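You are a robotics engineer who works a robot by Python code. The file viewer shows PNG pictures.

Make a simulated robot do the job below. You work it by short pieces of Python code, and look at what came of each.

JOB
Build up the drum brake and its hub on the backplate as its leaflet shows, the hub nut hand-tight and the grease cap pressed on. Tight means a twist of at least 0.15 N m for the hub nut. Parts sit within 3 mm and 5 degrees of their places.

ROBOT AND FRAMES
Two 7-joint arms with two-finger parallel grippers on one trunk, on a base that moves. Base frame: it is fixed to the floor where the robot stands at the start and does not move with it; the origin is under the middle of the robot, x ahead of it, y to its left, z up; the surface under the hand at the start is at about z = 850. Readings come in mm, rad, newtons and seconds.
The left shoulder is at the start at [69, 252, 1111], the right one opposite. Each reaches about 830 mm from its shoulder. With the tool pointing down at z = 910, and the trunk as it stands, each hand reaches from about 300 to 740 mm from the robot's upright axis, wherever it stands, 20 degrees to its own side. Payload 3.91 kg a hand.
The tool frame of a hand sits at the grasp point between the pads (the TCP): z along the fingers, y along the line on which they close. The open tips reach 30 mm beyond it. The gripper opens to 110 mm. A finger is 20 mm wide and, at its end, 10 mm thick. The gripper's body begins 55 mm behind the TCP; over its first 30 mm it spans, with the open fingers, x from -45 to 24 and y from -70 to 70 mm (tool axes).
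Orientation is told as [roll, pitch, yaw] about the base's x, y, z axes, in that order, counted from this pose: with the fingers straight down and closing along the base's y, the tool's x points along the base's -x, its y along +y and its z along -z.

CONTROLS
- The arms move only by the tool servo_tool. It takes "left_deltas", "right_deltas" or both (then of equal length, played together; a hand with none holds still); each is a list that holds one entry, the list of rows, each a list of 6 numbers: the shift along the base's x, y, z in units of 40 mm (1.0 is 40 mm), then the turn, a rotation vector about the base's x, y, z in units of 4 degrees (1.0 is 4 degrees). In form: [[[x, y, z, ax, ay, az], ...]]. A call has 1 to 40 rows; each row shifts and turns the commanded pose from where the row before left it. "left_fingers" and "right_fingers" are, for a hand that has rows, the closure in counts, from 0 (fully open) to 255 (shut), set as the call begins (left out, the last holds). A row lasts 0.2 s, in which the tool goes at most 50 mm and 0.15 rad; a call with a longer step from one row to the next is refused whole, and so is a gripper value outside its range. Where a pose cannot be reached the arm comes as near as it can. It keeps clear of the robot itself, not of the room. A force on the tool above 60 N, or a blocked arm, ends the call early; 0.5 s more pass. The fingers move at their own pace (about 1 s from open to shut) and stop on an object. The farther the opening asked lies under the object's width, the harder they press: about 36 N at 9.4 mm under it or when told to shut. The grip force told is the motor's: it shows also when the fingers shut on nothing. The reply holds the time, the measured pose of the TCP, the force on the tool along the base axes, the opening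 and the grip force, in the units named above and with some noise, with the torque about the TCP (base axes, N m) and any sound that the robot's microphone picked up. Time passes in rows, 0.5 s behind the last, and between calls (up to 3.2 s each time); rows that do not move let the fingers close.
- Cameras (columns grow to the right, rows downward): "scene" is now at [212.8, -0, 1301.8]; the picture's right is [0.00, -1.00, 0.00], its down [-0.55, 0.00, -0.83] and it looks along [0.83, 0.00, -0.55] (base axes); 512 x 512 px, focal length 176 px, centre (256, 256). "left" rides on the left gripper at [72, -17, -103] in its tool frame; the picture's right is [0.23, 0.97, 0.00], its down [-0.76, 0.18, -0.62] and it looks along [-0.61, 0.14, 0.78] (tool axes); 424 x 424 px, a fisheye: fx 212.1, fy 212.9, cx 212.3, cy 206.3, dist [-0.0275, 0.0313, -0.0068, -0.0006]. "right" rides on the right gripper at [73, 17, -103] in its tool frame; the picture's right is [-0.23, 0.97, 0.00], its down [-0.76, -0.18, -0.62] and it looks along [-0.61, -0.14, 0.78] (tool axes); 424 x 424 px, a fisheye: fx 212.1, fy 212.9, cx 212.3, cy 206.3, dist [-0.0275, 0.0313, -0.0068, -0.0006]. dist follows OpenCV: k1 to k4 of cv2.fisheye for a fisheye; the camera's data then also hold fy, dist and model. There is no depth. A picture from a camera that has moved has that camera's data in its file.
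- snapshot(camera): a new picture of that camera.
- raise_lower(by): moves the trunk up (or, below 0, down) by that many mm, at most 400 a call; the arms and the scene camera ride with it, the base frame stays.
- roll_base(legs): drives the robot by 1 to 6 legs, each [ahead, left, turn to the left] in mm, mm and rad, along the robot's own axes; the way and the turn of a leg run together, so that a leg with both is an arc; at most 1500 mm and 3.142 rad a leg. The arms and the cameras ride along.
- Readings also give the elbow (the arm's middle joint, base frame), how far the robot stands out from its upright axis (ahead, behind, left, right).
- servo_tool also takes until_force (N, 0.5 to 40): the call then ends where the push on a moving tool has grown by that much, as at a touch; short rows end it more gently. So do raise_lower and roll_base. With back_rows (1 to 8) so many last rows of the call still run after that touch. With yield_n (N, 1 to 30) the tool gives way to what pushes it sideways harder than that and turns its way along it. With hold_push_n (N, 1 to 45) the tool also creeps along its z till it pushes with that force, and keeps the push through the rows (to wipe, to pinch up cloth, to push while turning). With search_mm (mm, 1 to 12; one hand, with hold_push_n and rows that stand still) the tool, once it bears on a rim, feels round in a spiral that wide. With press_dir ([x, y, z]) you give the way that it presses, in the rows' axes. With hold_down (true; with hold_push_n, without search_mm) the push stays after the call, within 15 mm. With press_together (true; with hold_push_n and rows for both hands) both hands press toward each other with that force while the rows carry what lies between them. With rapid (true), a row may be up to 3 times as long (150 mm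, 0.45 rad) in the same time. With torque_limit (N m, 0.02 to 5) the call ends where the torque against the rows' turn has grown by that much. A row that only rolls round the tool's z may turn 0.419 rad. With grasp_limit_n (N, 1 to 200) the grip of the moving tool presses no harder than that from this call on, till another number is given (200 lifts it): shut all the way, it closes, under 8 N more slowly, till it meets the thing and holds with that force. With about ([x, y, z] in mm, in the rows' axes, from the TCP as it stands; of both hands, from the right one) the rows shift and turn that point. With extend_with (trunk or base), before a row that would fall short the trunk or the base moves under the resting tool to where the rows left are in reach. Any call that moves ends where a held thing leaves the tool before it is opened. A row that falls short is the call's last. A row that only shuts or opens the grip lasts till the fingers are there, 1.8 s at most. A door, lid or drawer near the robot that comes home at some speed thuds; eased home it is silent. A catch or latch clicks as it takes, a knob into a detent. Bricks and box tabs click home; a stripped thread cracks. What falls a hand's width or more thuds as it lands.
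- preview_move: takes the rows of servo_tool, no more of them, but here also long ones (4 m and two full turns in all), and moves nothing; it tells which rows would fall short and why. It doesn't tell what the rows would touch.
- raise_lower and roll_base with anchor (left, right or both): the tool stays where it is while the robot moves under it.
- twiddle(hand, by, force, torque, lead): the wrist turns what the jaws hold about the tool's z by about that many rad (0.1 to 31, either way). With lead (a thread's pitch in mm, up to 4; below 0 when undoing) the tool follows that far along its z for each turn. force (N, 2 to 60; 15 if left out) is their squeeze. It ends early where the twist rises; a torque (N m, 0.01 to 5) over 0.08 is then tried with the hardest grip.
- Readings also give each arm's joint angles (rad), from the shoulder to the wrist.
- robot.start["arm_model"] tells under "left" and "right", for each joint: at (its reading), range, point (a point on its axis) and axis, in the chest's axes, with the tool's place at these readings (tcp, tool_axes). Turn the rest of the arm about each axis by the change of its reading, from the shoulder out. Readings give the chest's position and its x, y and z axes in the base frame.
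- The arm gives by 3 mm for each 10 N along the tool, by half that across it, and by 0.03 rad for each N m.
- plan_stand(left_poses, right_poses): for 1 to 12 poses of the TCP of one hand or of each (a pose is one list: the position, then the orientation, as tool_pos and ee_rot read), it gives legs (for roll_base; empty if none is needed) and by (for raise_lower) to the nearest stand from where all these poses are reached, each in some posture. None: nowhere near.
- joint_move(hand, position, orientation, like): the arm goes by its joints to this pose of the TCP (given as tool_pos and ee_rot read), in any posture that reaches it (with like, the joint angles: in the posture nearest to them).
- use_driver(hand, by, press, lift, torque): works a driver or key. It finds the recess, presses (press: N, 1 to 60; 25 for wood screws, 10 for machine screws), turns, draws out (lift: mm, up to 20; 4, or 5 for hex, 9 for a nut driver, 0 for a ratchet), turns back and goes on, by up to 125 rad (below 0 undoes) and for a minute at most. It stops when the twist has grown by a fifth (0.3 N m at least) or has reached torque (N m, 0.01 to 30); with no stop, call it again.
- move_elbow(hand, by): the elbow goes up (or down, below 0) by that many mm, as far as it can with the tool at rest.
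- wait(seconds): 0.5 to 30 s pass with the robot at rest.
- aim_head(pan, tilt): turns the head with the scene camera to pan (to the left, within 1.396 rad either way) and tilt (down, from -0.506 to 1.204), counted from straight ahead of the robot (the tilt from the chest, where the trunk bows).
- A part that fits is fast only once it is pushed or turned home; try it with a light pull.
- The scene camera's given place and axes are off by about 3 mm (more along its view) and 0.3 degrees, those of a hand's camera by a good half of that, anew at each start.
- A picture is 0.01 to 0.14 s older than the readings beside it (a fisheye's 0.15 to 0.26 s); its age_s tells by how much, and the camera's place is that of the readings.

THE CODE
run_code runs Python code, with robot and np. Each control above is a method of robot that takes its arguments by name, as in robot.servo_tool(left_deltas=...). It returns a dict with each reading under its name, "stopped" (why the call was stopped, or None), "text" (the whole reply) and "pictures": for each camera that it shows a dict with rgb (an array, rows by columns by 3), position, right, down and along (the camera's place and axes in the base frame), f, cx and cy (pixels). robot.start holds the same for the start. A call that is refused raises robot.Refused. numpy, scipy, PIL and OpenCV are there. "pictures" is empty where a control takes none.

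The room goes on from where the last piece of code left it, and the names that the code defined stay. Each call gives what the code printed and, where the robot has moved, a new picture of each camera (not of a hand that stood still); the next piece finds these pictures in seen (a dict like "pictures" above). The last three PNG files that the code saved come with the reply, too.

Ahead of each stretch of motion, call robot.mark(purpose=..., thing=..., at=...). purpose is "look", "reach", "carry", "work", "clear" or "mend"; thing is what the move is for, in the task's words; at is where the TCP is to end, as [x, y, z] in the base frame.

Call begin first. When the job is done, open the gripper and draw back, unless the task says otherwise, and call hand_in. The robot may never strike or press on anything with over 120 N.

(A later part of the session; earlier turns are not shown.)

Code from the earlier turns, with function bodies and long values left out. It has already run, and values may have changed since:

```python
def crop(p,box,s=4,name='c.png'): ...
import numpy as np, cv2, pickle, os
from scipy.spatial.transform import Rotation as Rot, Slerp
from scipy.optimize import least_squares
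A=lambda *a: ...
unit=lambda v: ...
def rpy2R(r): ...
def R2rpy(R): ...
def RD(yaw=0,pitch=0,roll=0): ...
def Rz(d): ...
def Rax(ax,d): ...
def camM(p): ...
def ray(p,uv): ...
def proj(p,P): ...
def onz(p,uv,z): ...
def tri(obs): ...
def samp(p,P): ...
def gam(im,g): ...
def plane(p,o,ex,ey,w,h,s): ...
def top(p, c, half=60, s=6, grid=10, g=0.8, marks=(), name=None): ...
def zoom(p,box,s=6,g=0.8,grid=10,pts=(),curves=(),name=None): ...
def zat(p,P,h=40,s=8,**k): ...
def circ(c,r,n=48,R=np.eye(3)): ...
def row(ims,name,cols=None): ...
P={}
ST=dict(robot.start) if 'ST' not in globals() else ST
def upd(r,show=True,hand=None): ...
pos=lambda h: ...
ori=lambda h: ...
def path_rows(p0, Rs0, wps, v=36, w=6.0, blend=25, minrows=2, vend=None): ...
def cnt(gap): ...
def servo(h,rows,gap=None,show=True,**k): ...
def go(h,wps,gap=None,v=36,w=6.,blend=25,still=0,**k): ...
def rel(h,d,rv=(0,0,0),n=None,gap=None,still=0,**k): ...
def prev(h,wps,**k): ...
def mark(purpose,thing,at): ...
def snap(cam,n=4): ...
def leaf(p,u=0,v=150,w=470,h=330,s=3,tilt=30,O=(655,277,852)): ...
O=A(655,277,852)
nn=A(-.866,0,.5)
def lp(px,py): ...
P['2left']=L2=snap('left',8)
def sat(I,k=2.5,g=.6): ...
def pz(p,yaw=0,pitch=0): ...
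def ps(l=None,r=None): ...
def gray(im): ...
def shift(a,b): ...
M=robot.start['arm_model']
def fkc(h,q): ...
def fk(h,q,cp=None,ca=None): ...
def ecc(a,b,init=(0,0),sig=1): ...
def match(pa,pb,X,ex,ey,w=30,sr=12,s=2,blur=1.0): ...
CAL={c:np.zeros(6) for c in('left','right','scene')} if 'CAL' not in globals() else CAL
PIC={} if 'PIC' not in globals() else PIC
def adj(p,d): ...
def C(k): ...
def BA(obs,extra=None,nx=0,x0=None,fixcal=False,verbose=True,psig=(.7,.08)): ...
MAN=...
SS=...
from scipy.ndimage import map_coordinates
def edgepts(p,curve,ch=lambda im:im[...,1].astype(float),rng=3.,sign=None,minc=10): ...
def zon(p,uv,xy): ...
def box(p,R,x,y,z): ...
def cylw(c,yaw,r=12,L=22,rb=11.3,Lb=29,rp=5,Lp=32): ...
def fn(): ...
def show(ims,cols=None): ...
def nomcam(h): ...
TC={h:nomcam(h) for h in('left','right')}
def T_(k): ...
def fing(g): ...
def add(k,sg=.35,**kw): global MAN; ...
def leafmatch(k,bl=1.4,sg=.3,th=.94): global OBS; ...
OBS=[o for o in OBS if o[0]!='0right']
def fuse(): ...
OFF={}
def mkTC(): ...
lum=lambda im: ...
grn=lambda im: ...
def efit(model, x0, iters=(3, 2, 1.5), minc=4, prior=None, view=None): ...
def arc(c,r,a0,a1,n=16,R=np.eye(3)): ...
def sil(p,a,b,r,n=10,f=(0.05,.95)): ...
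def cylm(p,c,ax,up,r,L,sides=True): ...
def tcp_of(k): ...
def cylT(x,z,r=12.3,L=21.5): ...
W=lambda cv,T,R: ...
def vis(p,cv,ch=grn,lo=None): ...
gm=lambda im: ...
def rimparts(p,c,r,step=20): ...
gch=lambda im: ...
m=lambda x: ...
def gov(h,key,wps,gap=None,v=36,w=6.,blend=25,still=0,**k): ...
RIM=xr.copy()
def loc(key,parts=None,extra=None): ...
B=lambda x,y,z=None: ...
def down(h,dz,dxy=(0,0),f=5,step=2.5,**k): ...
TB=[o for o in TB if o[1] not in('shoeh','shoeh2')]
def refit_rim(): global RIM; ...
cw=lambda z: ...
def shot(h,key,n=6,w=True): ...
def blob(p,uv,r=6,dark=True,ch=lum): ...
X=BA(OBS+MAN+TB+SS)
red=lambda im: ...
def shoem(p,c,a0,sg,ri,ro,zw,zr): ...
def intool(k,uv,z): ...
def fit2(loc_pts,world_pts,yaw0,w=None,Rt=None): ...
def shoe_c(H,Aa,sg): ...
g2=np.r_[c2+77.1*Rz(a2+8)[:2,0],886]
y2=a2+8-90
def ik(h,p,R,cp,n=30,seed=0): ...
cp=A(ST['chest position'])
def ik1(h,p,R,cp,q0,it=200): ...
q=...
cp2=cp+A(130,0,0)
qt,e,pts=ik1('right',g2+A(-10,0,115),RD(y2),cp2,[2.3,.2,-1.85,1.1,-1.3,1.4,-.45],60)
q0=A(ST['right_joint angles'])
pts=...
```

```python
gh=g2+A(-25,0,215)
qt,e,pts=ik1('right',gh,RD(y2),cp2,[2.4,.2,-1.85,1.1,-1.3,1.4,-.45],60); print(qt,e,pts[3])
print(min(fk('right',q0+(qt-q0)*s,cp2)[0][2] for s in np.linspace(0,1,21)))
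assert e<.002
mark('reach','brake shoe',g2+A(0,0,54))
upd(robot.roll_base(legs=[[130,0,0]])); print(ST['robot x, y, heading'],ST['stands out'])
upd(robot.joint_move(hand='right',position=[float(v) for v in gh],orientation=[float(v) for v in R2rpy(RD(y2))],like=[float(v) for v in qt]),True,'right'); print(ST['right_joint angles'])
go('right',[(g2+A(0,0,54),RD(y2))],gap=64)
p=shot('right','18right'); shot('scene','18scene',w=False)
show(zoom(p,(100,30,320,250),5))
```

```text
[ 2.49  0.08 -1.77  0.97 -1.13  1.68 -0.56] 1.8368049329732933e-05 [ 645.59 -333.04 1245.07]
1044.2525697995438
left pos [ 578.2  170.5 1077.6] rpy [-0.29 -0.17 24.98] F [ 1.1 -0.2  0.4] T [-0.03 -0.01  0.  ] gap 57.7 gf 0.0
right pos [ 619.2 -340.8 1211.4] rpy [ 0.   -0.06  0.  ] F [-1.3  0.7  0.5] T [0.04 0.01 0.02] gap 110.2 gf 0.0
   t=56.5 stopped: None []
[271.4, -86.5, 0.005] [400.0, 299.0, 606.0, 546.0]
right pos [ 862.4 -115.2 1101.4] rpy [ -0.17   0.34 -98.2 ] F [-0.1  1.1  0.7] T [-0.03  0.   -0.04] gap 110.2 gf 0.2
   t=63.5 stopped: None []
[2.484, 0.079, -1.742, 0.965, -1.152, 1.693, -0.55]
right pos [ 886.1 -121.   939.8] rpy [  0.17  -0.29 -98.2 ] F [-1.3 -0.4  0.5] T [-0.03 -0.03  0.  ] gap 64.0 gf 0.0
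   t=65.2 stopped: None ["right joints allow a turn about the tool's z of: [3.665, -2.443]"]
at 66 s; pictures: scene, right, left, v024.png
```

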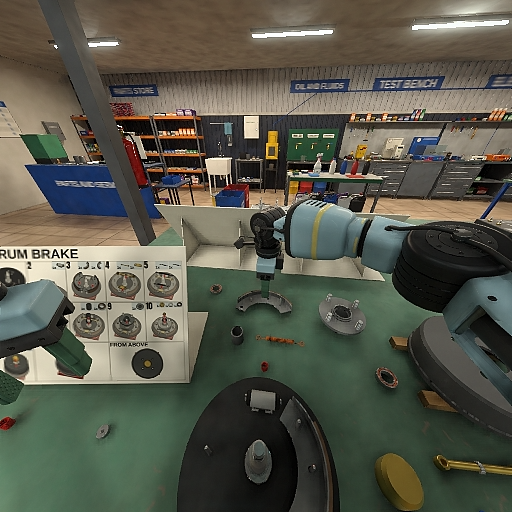

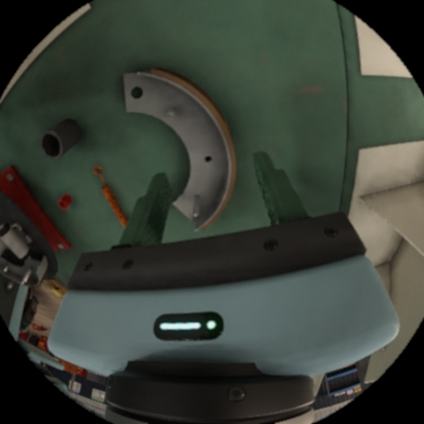

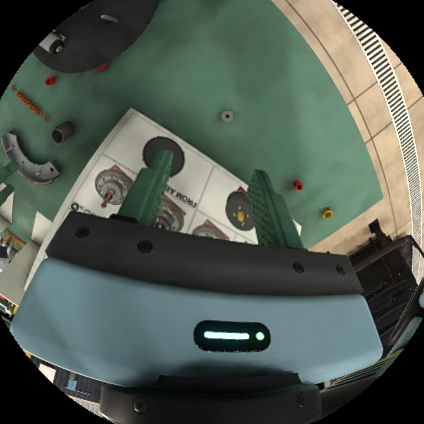

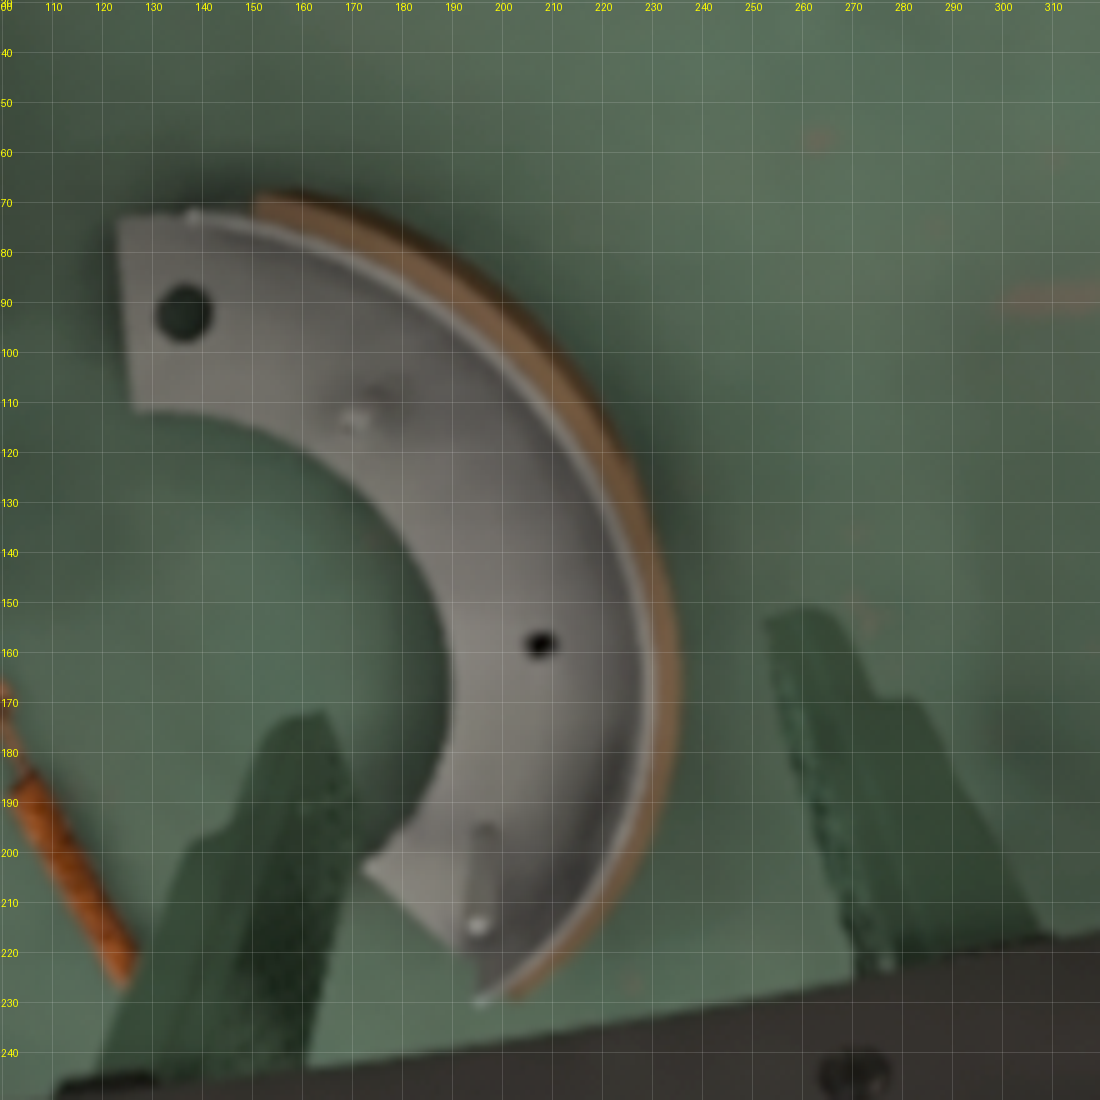

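```python
h1=blob(p,(207.5,158.3),5); h2=blob(p,(136.4,92.2),8)
H2=onz(p,h1[0],867); A2=onz(p,h2[0],867); print(h1,h2,H2,A2,np.linalg.norm(H2-A2)); c2,a2=shoe_c(H2,A2,-1); print(c2,a2)
xs2=efit(lambda x:shoem(p,x[:2],a2,-1,x[2],x[3],867,881.5),[c2[0],c2[1],56,98],minc=1.)
T,R=tcp_of('18right'); print(T,TC['right']['position'])
g2=np.r_[xs2[:2]+(xs2[2]+xs2[3])/2*Rz(a2+8)[:2,0],886]; y2=a2+8-90; print(g2,y2)
assert np.linalg.norm((g2-T)[:2])<6
mark('reach','brake shoe',g2)
gov('right','18right',[(g2,RD(y2))],v=18)
rel('right',[0,0,0],n=1,gap=0)
p=shot('right','19right')
show(zoom(T_('19right'),(80,40,270,250),5,g=.7))
```

```text
(array([207.9 , 158.45]), np.float64(5.8426014105421045)) (array([136.58,  92.11]), np.float64(11.630919092709863)) [ 880.15 -127.41  867.  ] [849.02 -44.61 867.  ] 88.4548542357707
[ 809.85 -106.59] -16.49876654912108
fit [ 810.75 -106.77   54.78   96.68] rms 0.27 n [40, 20, 30]
[ 885.38 -120.07  940.53] [  74.04   18.45 -104.17]
[ 885.65 -117.96  886.  ] -98.49876654912109
right pos [ 886.2 -118.1  884.7] rpy [ -0.34  -0.23 -98.32] F [-0.2  0.4 -0.4] T [0.02 0.01 0.  ] gap 64.0 gf 0.0
   t=67.2 stopped: None ["right joints allow a turn about the tool's z of: [3.665, -2.443]"]
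right pos [ 886.1 -117.9  884.8] rpy [ -0.34  -0.23 -98.26] F [0.3 0.  0. ] T [ 0.14  0.03 -0.01] gap 41.6 gf 35.9
   t=68.3 stopped: None ["right joints allow a turn about the tool's z of: [3.665, -2.443]"]
at 69 s; pictures: scene, right, v025.png
```

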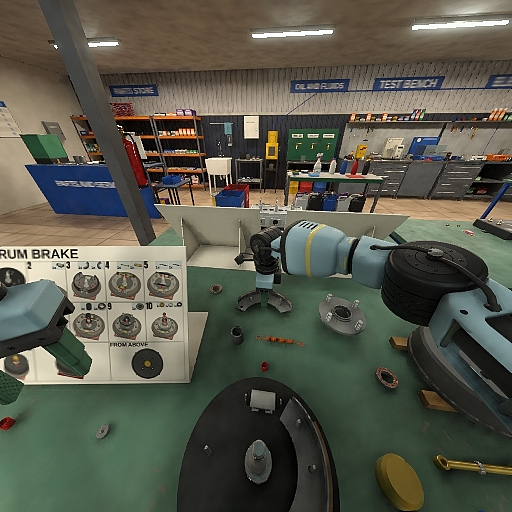

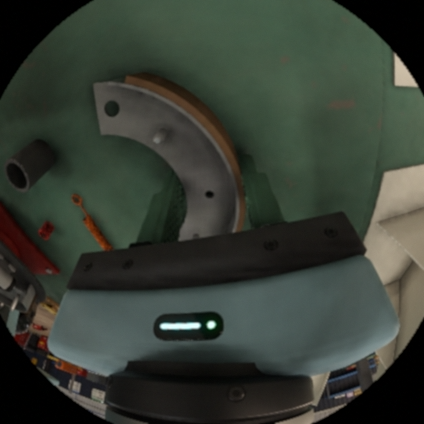

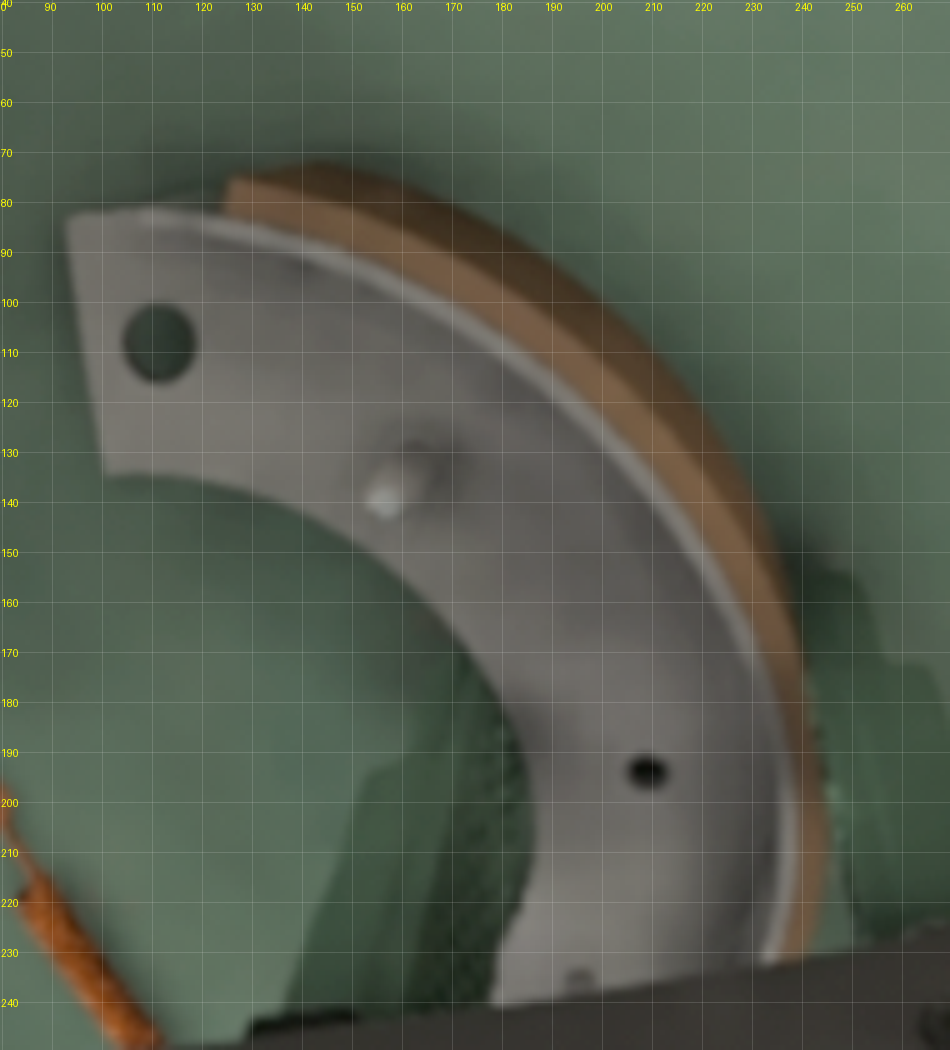

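```python
u1=blob(T_('19right'),(209,194),6)[0]; u2=blob(T_('19right'),(111.3,108),11)[0]
from scipy.optimize import brentq
zz=brentq(lambda z:np.linalg.norm(intool('19right',u1,z)-intool('19right',u2,z))-89.45,5,35)
hH,hA=intool('19right',u1,zz),intool('19right',u2,zz); print(zz,hH,hA)
t=fit2([hH,hA],[X['hdL'],X['ancL']],0,[1.3,1])
mark('carry','brake shoe',[t[0],t[1],967])
q=pos('right')
go('right',[(q+A(0,0,75),None),([780,-70,1045],RD(-55)),([t[0]+133,t[1],1050],RD(t[2]))])
upd(robot.roll_base(legs=[[-130,0,0]]),True,'right'); print(ST['robot x, y, heading'])
go('right',[([t[0],t[1],1020],RD(t[2])),([t[0],t[1],949+zz],None)],v=25)
p=shot('right','20right'); shot('scene','20scene',w=False); shot('left','20left',w=False); T,R=loc('20right')
print('H',T+R@hH,X['hdL'],'A',T+R@hA,X['ancL'])
show(zoom(C('20right'),(20,40,270,250),5,g=.7,pts=[X['hdR'],X['ancR'],X['ancL'],X['hdL'],X['sp']],curves=[circ(RIM[:3],RIM[3],90)]))
```

```text
20.202941122015286 [-10.71  -3.43  20.2 ] [ 67.45 -46.95  20.2 ]
pose [526.24 -14.84   0.82] res [-0.04 -0.02  0.05  0.03]
right pos [ 658.5  -14.2 1050.9] rpy [0.17 0.23 0.52] F [-0.2  0.6 -2.3] T [-0.01  0.01 -0.02] gap 41.6 gf 35.1
   t=73.5 stopped: None ["right joints allow a turn about the tool's z of: [4.887, -1.571]"]
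right pos [ 528.   -14.8 1050. ] rpy [0.29 0.23 0.46] F [ 0.3 -0.3 -1.6] T [ 0.02  0.   -0.02] gap 41.6 gf 35.6
   t=75.3 stopped: None []
[137.0, -85.8, -0.0]
right pos [526.3 -14.5 969. ] rpy [-0.29  0.23  1.03] F [ 0.3  0.6 -2.8] T [ 0.    0.03 -0.01] gap 41.6 gf 35.5
   t=76.8 stopped: None ["right joints allow a turn about the tool's z of: [4.887, -1.571]"]
fit [-0.13 -0.62 -0.68  0.01 -0.01  0.  ] rms 0.20 n [8]
20right tcp [525.15 -14.25 970.07] rpy [-0.27  0.14  0.98] reading [526.5 -14.4 969.4] [140]
H [535.87 -17.59 949.85] [537.02 -18.1  940.6 ] A [458.47 -62.44 950.26] [459.43 -62.78 929.18]
at 77 s; pictures: scene, right, left, v026.png
```

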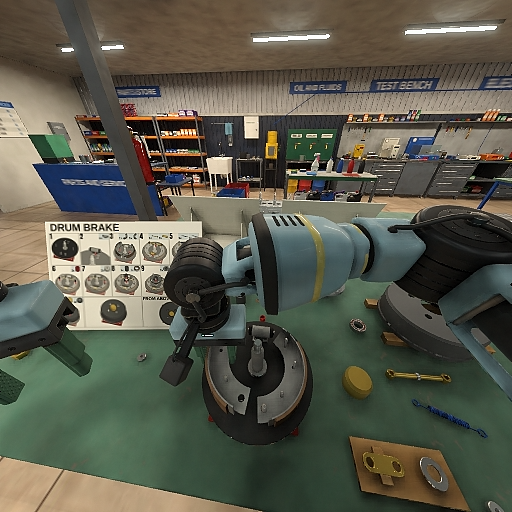

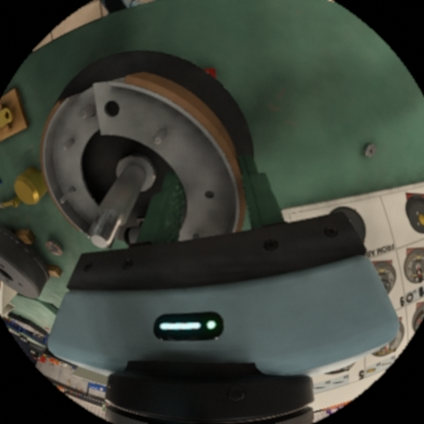

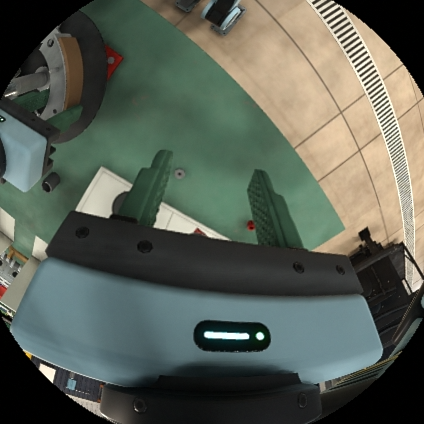

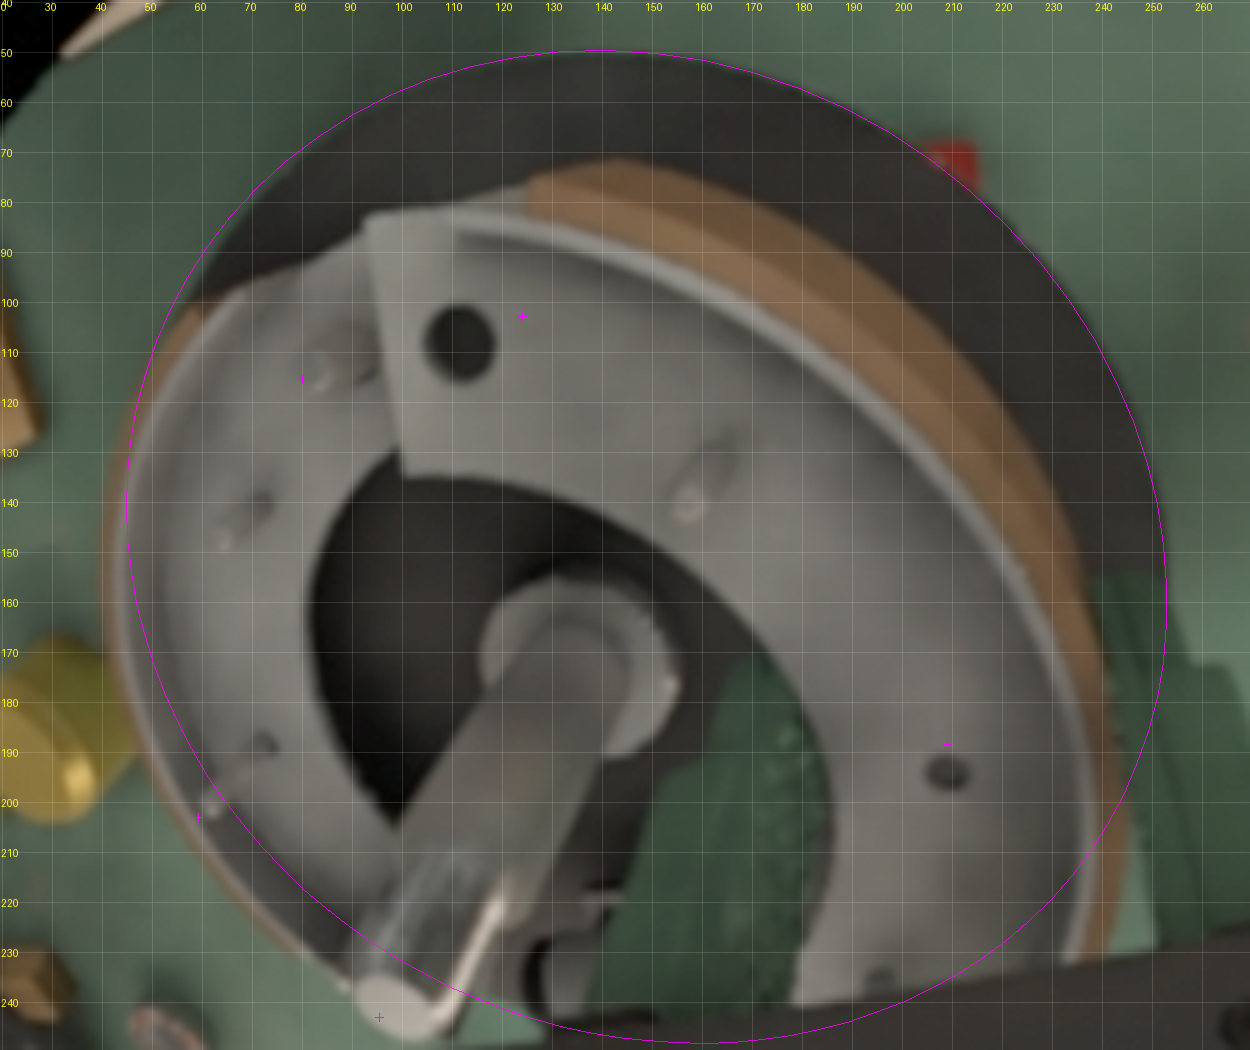

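```python
def loc(key,parts=None,pts=None,extra=None,sig=(.8,.06),rng=(3,2,1.5)):
    PIC[key]=np.zeros(6); base=adj(P[key],CAL[P[key]['cam']]); pr=np.r_[[sig[0]]*3,[sig[1]]*3]
    pts=pts or {}; XP=np.array([X[n] for n in pts]).reshape(-1,3); UV=np.array(list(pts.values()),float).reshape(-1,2)
    fp=lambda x:np.r_[((proj(adj(base,x),XP)-UV)/.35).ravel() if pts else [],x/pr]
    x=least_squares(fp,np.zeros(6)).x
    parts=rimparts(adj(base,x),RIM[:3],RIM[3]) if parts is None else parts
    mod=lambda q:[(arc(RIM[:3],RIM[3],a,a+20,8),gch) for a in parts]+(extra(q) if extra else [])
    for rg in rng:
        q=adj(base,x); E=[]
        for cv,ch in mod(q):
            uv=proj(q,cv); t=np.gradient(uv,axis=0); nr=np.c_[t[:,1],-t[:,0]]; nr/=np.linalg.norm(nr,axis=1)[:,None]; s=np.arange(-rg,rg+.01,.05)
            G=cv2.GaussianBlur(ch(q['rgb']),(0,0),.6); g=np.gradient(map_coordinates(G,[uv[:,1,None]+s*nr[:,1,None],uv[:,0,None]+s*nr[:,0,None]],order=3,mode='nearest'),.05,axis=1)
            g*=1 if g.sum()>0 else -1; i=g.argmax(1); ok=(g.max(1)>1.5)&(i>0)&(i<len(s)-1); E.append((cv[ok],(uv+s[i][:,None]*nr)[ok],nr[ok]))
        def f(x):
            q=adj(base,x); return np.concatenate([fp(x)]+[((proj(q,cv)-e)*nr).sum(1)/.6 for cv,e,nr in E if len(cv)])
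        s_=least_squares(f,x,loss='soft_l1'); x=s_.x
    PIC[key]=x; print(key,'d',x,'parts',parts,'pt res',(proj(C(key),XP)-UV).ravel() if pts else '','rms %.2f'%np.sqrt(np.mean(s_.fun**2)))
    if P[key]['cam']!='scene':
        T,R=tcp_of(key); print('   tcp',T,'rpy',np.degrees(R2rpy(R)),'reading',P[key]['tcp']); return T,R
show([zoom(C('20right'),b,12,g=.8,grid=5) for b in((70,95,110,135),(45,180,85,220),(80,215,120,255))])
T,R=loc('20right',[80,100,140,160,180,200],dict(ancR=(82.6,115),hdR=(61.5,200.5),sp=(99.7,241.3)),sig=(1.5,.15))
print('H',T+R@hH,X['hdL'],'A',T+R@hA,X['ancL'])
loc('20scene',pts=None)
sc=C('20scene')
show([zoom(C('20right'),(20,40,270,250),4,g=.7,pts=[X['hdR'],X['ancR'],X['ancL'],X['hdL'],X['sp']],curves=[circ(RIM[:3],RIM[3],90)]),zoom(sc,(205,335,305,425),9,pts=[X['hdR'],X['ancR'],X['sp'],T+R@hA,T+R@hH])])
```

```text
20right d [-1.35  0.17 -3.07 -0.12  0.01  0.01] parts [80, 100, 140, 160, 180, 200] pt res [ 0.25  0.01  0.02  1.38 -1.14 -0.33] rms 0.85
   tcp [524.3  -15.26 972.62] rpy [-0.29  0.01  0.99] reading [526.5 -14.4 969.4]
H [535.06 -18.6  952.43] [537.02 -18.1  940.6 ] A [457.67 -63.46 952.66] [459.43 -62.78 929.18]
20scene d [-0.13 -0.19 -0.03  0.01 -0.    0.  ] parts [100, 240, 320] pt res  rms 0.26
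at 77 s; pictures: v027.png, v028.png
```

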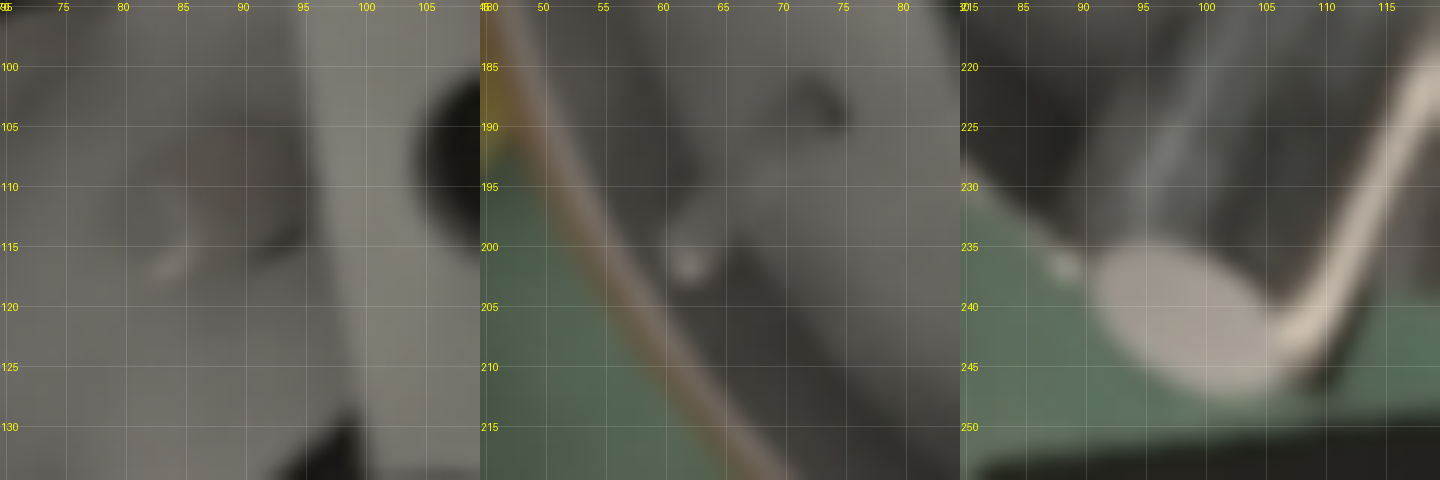

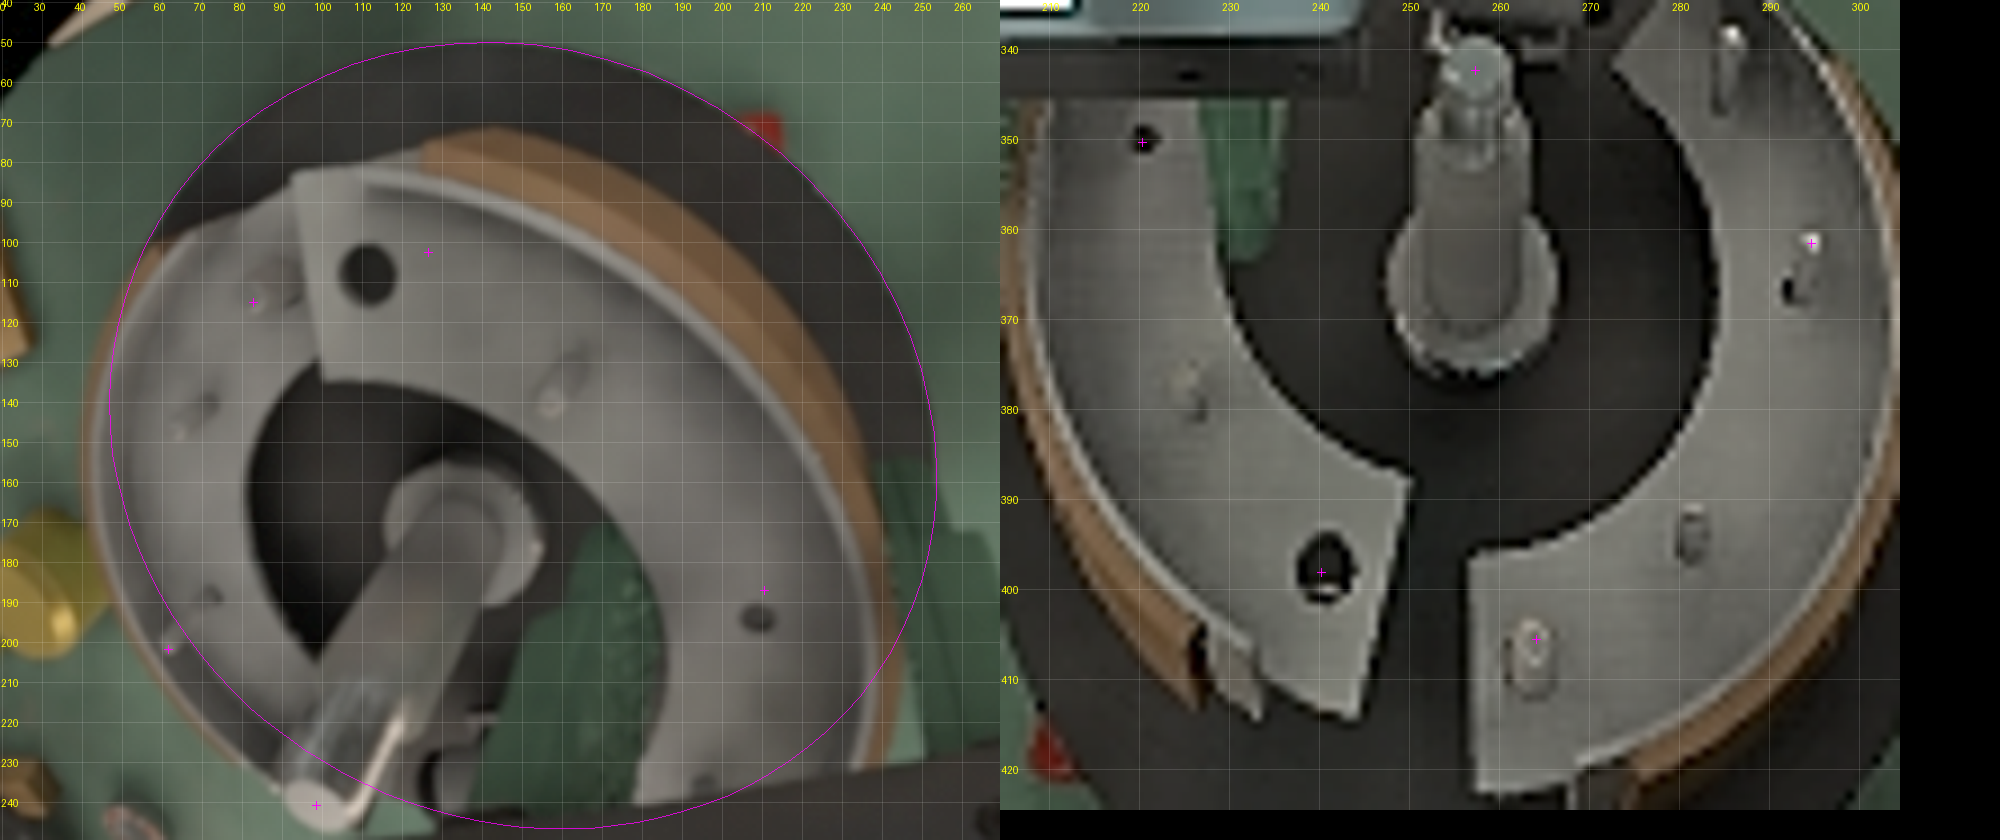

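```python
sc=C('20scene'); print(blob(sc,(220.4,349.8),3),blob(T_('20right'),(209,194),6),blob(T_('20right'),(111.3,108),11))
add('20scene',.3,s2H=(220.4,349.8),s2A=(240.6,397.6),s2i=(250.2,387.7),s2o=(244.3,414.7),hdR=(294.6,361.3),ancR=(263.8,405.8),sp=(257.3,342),RpegT=(285.7,338.4))
add('20right',.4,s2H=(209,194),s2A=(111.3,108),s2i=(100.3,134.8),s2o=(92.3,82.2),ancR=(81.8,113.8),hdR=(61.8,201.3),sp=(99.5,241))
add('15left',.4,ancL=(347.3,113.8),hdL=(364.6,203.4))
add('16left',.4,ancL=(372.6,126.7),hdL=(381.7,226.2),ancR=(324.3,109.7),hdR=(213.4,213.9))
leafmatch('20scene')
def refuse():
    fuse()
fuse(); print(OFF['left'][0],OFF['right'][0])
X=BA(OBS+MAN+TB+SS); mkTC(); refit_rim()
for n in X:
    if n.startswith(('s2','hd','anc','sp')): print(n,X[n])
print(np.linalg.norm(X['s2H']-X['s2A']),TC['left']['position'],TC['right']['position'],tcp_of('20right')[0])
```

```text
(array([220.51, 350.03]), np.float64(3.1548947985460853)) (array([209.61, 194.41]), np.float64(8.42930696158053)) (array([111.75, 108.17]), np.float64(14.921597237153108))
20scene 41
[  73.41  -16.6  -102.96] [  72.62   17.16 -103.01]
left [ 0.07  0.95  0.51 -0.08  0.1  -0.05] +- [0.56 0.83 0.86 0.1  0.09 0.08]
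right [ 0.21 -0.38 -4.42  0.03  0.13  0.16] +- [0.89 0.97 1.05 0.13 0.12 0.12]
scene [ 1.5   3.54  0.21 -0.2   0.23  0.03] +- [0.92 1.21 0.98 0.12 0.09 0.09]
0left [ 0.15  0.3   0.03 -0.02  0.   -0.02] n 15 med 0.19 max 0.57
0right [ 0.41 -0.21 -0.33  0.03  0.05  0.01] n 8 med 0.18 max 0.48
0scene [-0.15  0.01 -0.    0.   -0.03 -0.01] n 17 med 0.16 max 0.33
11left [-0.01  0.02 -0.05  0.01  0.02  0.02] n 5 med 0.19 max 0.28
12left [-0.15  0.11 -0.21 -0.    0.02 -0.02] n 11 med 0.13 max 0.40
15left [ 0.3   0.4  -0.47 -0.02  0.03  0.01] n 2 med 0.27 max 0.44
16left [-0.61 -0.35  1.34 -0.   -0.03 -0.01] n 4 med 0.25 max 0.56
1left [ 0.42 -1.24 -1.29  0.03 -0.06 -0.03] n 60 med 0.03 max 0.21
1scene [ 0.13  0.01 -0.13  0.   -0.   -0.02] n 48 med 0.07 max 0.33
20right [-0.44  0.25 -0.38 -0.03 -0.02  0.02] n 7 med 0.15 max 0.86
20scene [0.15 0.14 0.08 0.   0.   0.01] n 48 med 0.06 max 0.24
2left [ 1.49 -0.5  -0.53  0.1  -0.05  0.03] n 44 med 0.03 max 0.09
2scene [ 0.18  0.01 -0.07  0.    0.02 -0.  ] n 9 med 0.12 max 0.36
3left [ 0.85 -0.75 -0.3  -0.07 -0.03  0.03] n 11 med 0.16 max 0.47
3scene [-0.01  0.02  0.05 -0.01  0.    0.  ] n 50 med 0.06 max 0.16
4left [-0.18  0.85 -0.99 -0.06 -0.08 -0.03] n 6 med 0.20 max 0.35
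6left [-0.53 -0.41 -0.37  0.1   0.04  0.07] n 9 med 0.15 max 0.38
6right [ 0.36 -0.6   0.28  0.06  0.02 -0.02] n 9 med 0.22 max 0.36
6scene [-0.23  0.01  0.06 -0.02  0.03  0.02] n 55 med 0.10 max 0.76
fit [527.32 -90.28 899.29 113.73] rms 0.19 n [8, 8, 8, 8, 8, 8, 8, 8, 8, 8, 8, 8, 8, 8, 8, 8, 8, 8, 8, 8, 8, 8, 8, 7, 8, 8, 8, 8, 8, 8, 8, 8, 8, 8, 8, 8, 8, 8, 8, 8, 8, 8, 8, 8, 8, 8]
ancL [458.92 -61.65 929.52]
ancR [ 454.21 -101.5   929.74]
anch [ 396.56 -295.18  865.96]
hdL [536.81 -17.18 940.51]
hdR [ 518.75 -163.53  941.23]
s2A [457.95 -63.23 952.77]
s2H [534.7  -18.38 953.38]
s2i [471.92 -78.58 952.46]
s2o [437.06 -70.26 951.85]
sp [527.18 -90.39 993.94]
88.90003982903818 [  72.4   -16.8  -103.15] [  75.55   18.06 -106.22] [526.11 -14.8  970.13]
at 77 s; pictures: none, as the robot has not moved
```

```python
mark('carry','brake shoe',[527.8,-13.6,935])
rel('right',[1.75,1.2,-5],rv=[0,0,-.4],n=2)
down('right',36,f=5,step=2.5)
p=shot('right','21right')
show(zoom(p,(20,40,270,250),5,g=.7))
```

```text
right pos [528.7 -12.9 964.2] rpy [-0.34  0.11  0.52] F [-0.3 -0.9 -2.5] T [0.02 0.01 0.02] gap 41.6 gf 35.2
   t=78.0 stopped: None ["right joints allow a turn about the tool's z of: [4.887, -1.571]"]
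right pos [527.6 -11.9 935.1] rpy [-0.34 -0.29  0.4 ] F [ 0.1  0.1 -3. ] T [ 0.02  0.01 -0.02] gap 41.6 gf 35.2
   t=81.5 stopped: stopped in row 15 (right hand): the force on the tool changed by as much as was asked; the commanded pose now lies on the row's line, as far along as the tool got ["right joints allow a turn about the tool's z of: [4.712, -1.571]", "stopped in row 15 (right hand): the force on the tool changed by as much as was asked; the commanded pose now lies on the row's line, as far along as the tool got"]
at 82 s; pictures: scene, right, v029.png
```

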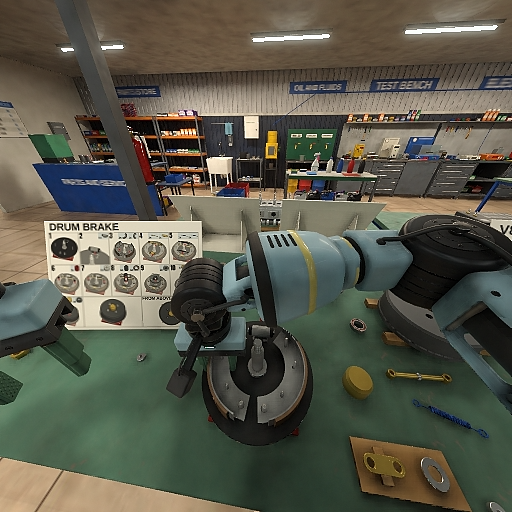

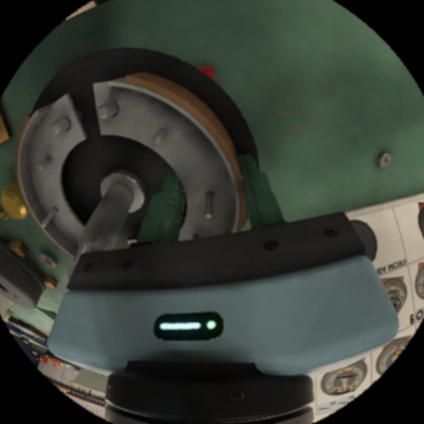

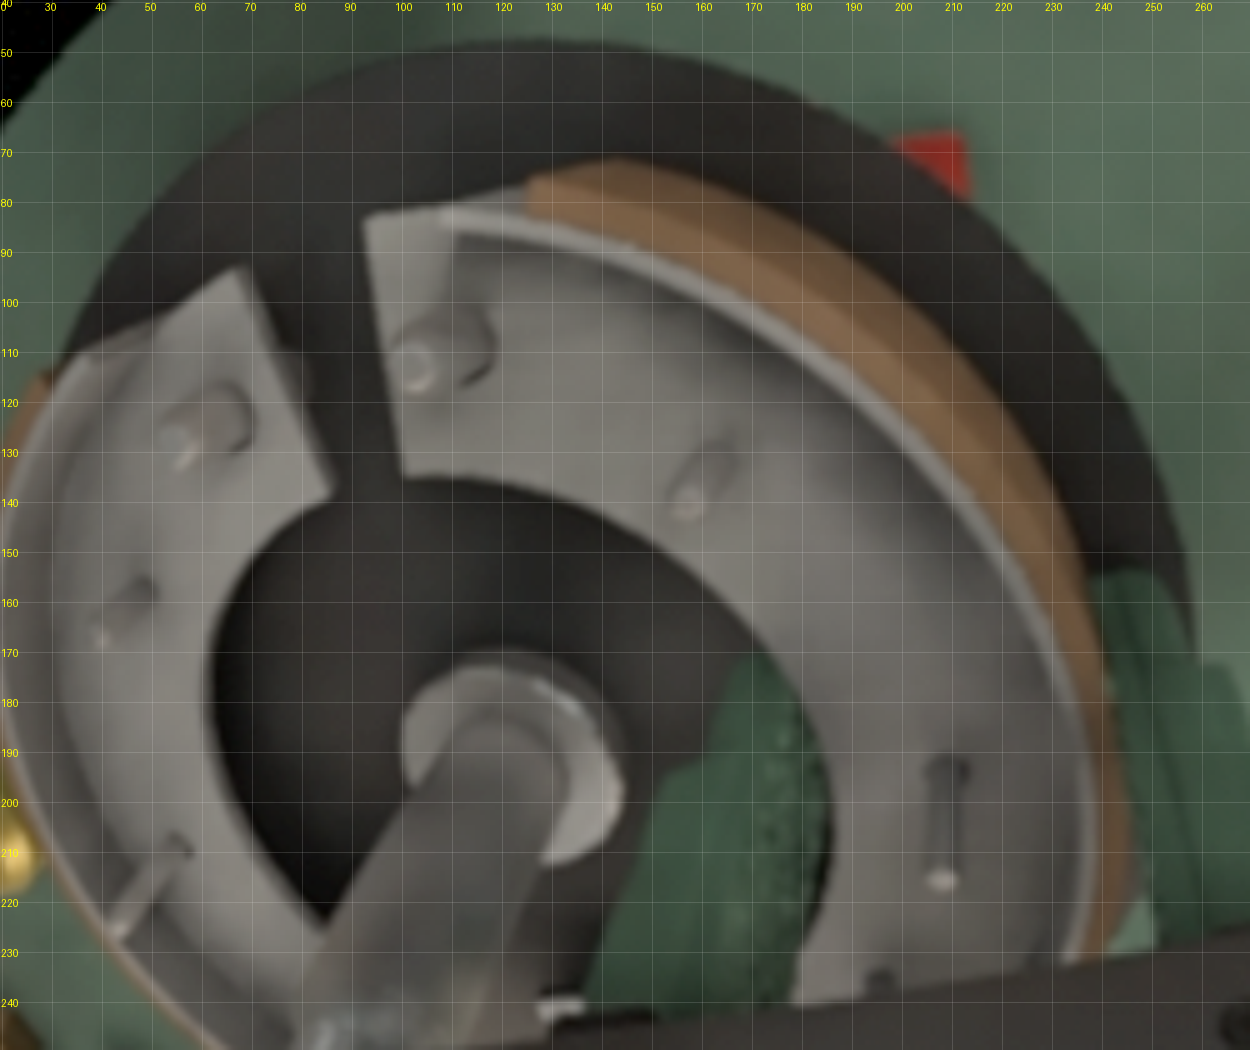

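```python
add('21right',.4,ancL=(101.8,112.3),ancR=(54.6,127.8),hdL=(207.9,215.5),hdR=(43.2,225.3))
X=BA(OBS+MAN+TB+SS,verbose=False); mkTC(); refit_rim(); print(CAL,PIC['21right'],TC['right']['position'])
show([top(C('17scene'),[460,-400,857],half=130,s=3.6,grid=20),top(C('6right'),[460,-400,857],half=130,s=3.6,grid=20),top(C('0scene'),[460,-400,857],half=130,s=3.6,grid=20),top(C('15left'),[460,-400,857],half=130,s=3.6,grid=20)],2)
show([sat(leaf(L2,u=88,v=225,w=90,h=95,s=8,O=O+10*nn),1.3,1),zoom(C('18scene'),(425,440,512,490),9)])
```

```text
fit [527.41 -90.26 899.04 113.77] rms 0.18 n [8, 8, 8, 8, 8, 8, 8, 8, 8, 8, 8, 8, 8, 8, 8, 8, 8, 8, 8, 8, 8, 8, 8, 7, 8, 8, 8, 8, 8, 8, 8, 8, 8, 8, 8, 8, 8, 8, 8, 8, 8, 8, 8, 8, 8, 8]
{'left': array([-0.09,  0.8 ,  0.54, -0.12,  0.11, -0.04]), 'right': array([ 0.08, -0.26, -4.5 ,  0.04,  0.1 ,  0.09]), 'scene': array([ 1.47,  3.74,  0.22, -0.18,  0.24,  0.05])} [-0.41  0.2  -0.09 -0.   -0.03 -0.04] [  75.53   17.92 -106.36]
at 82 s; pictures: v030.png, v031.png
```

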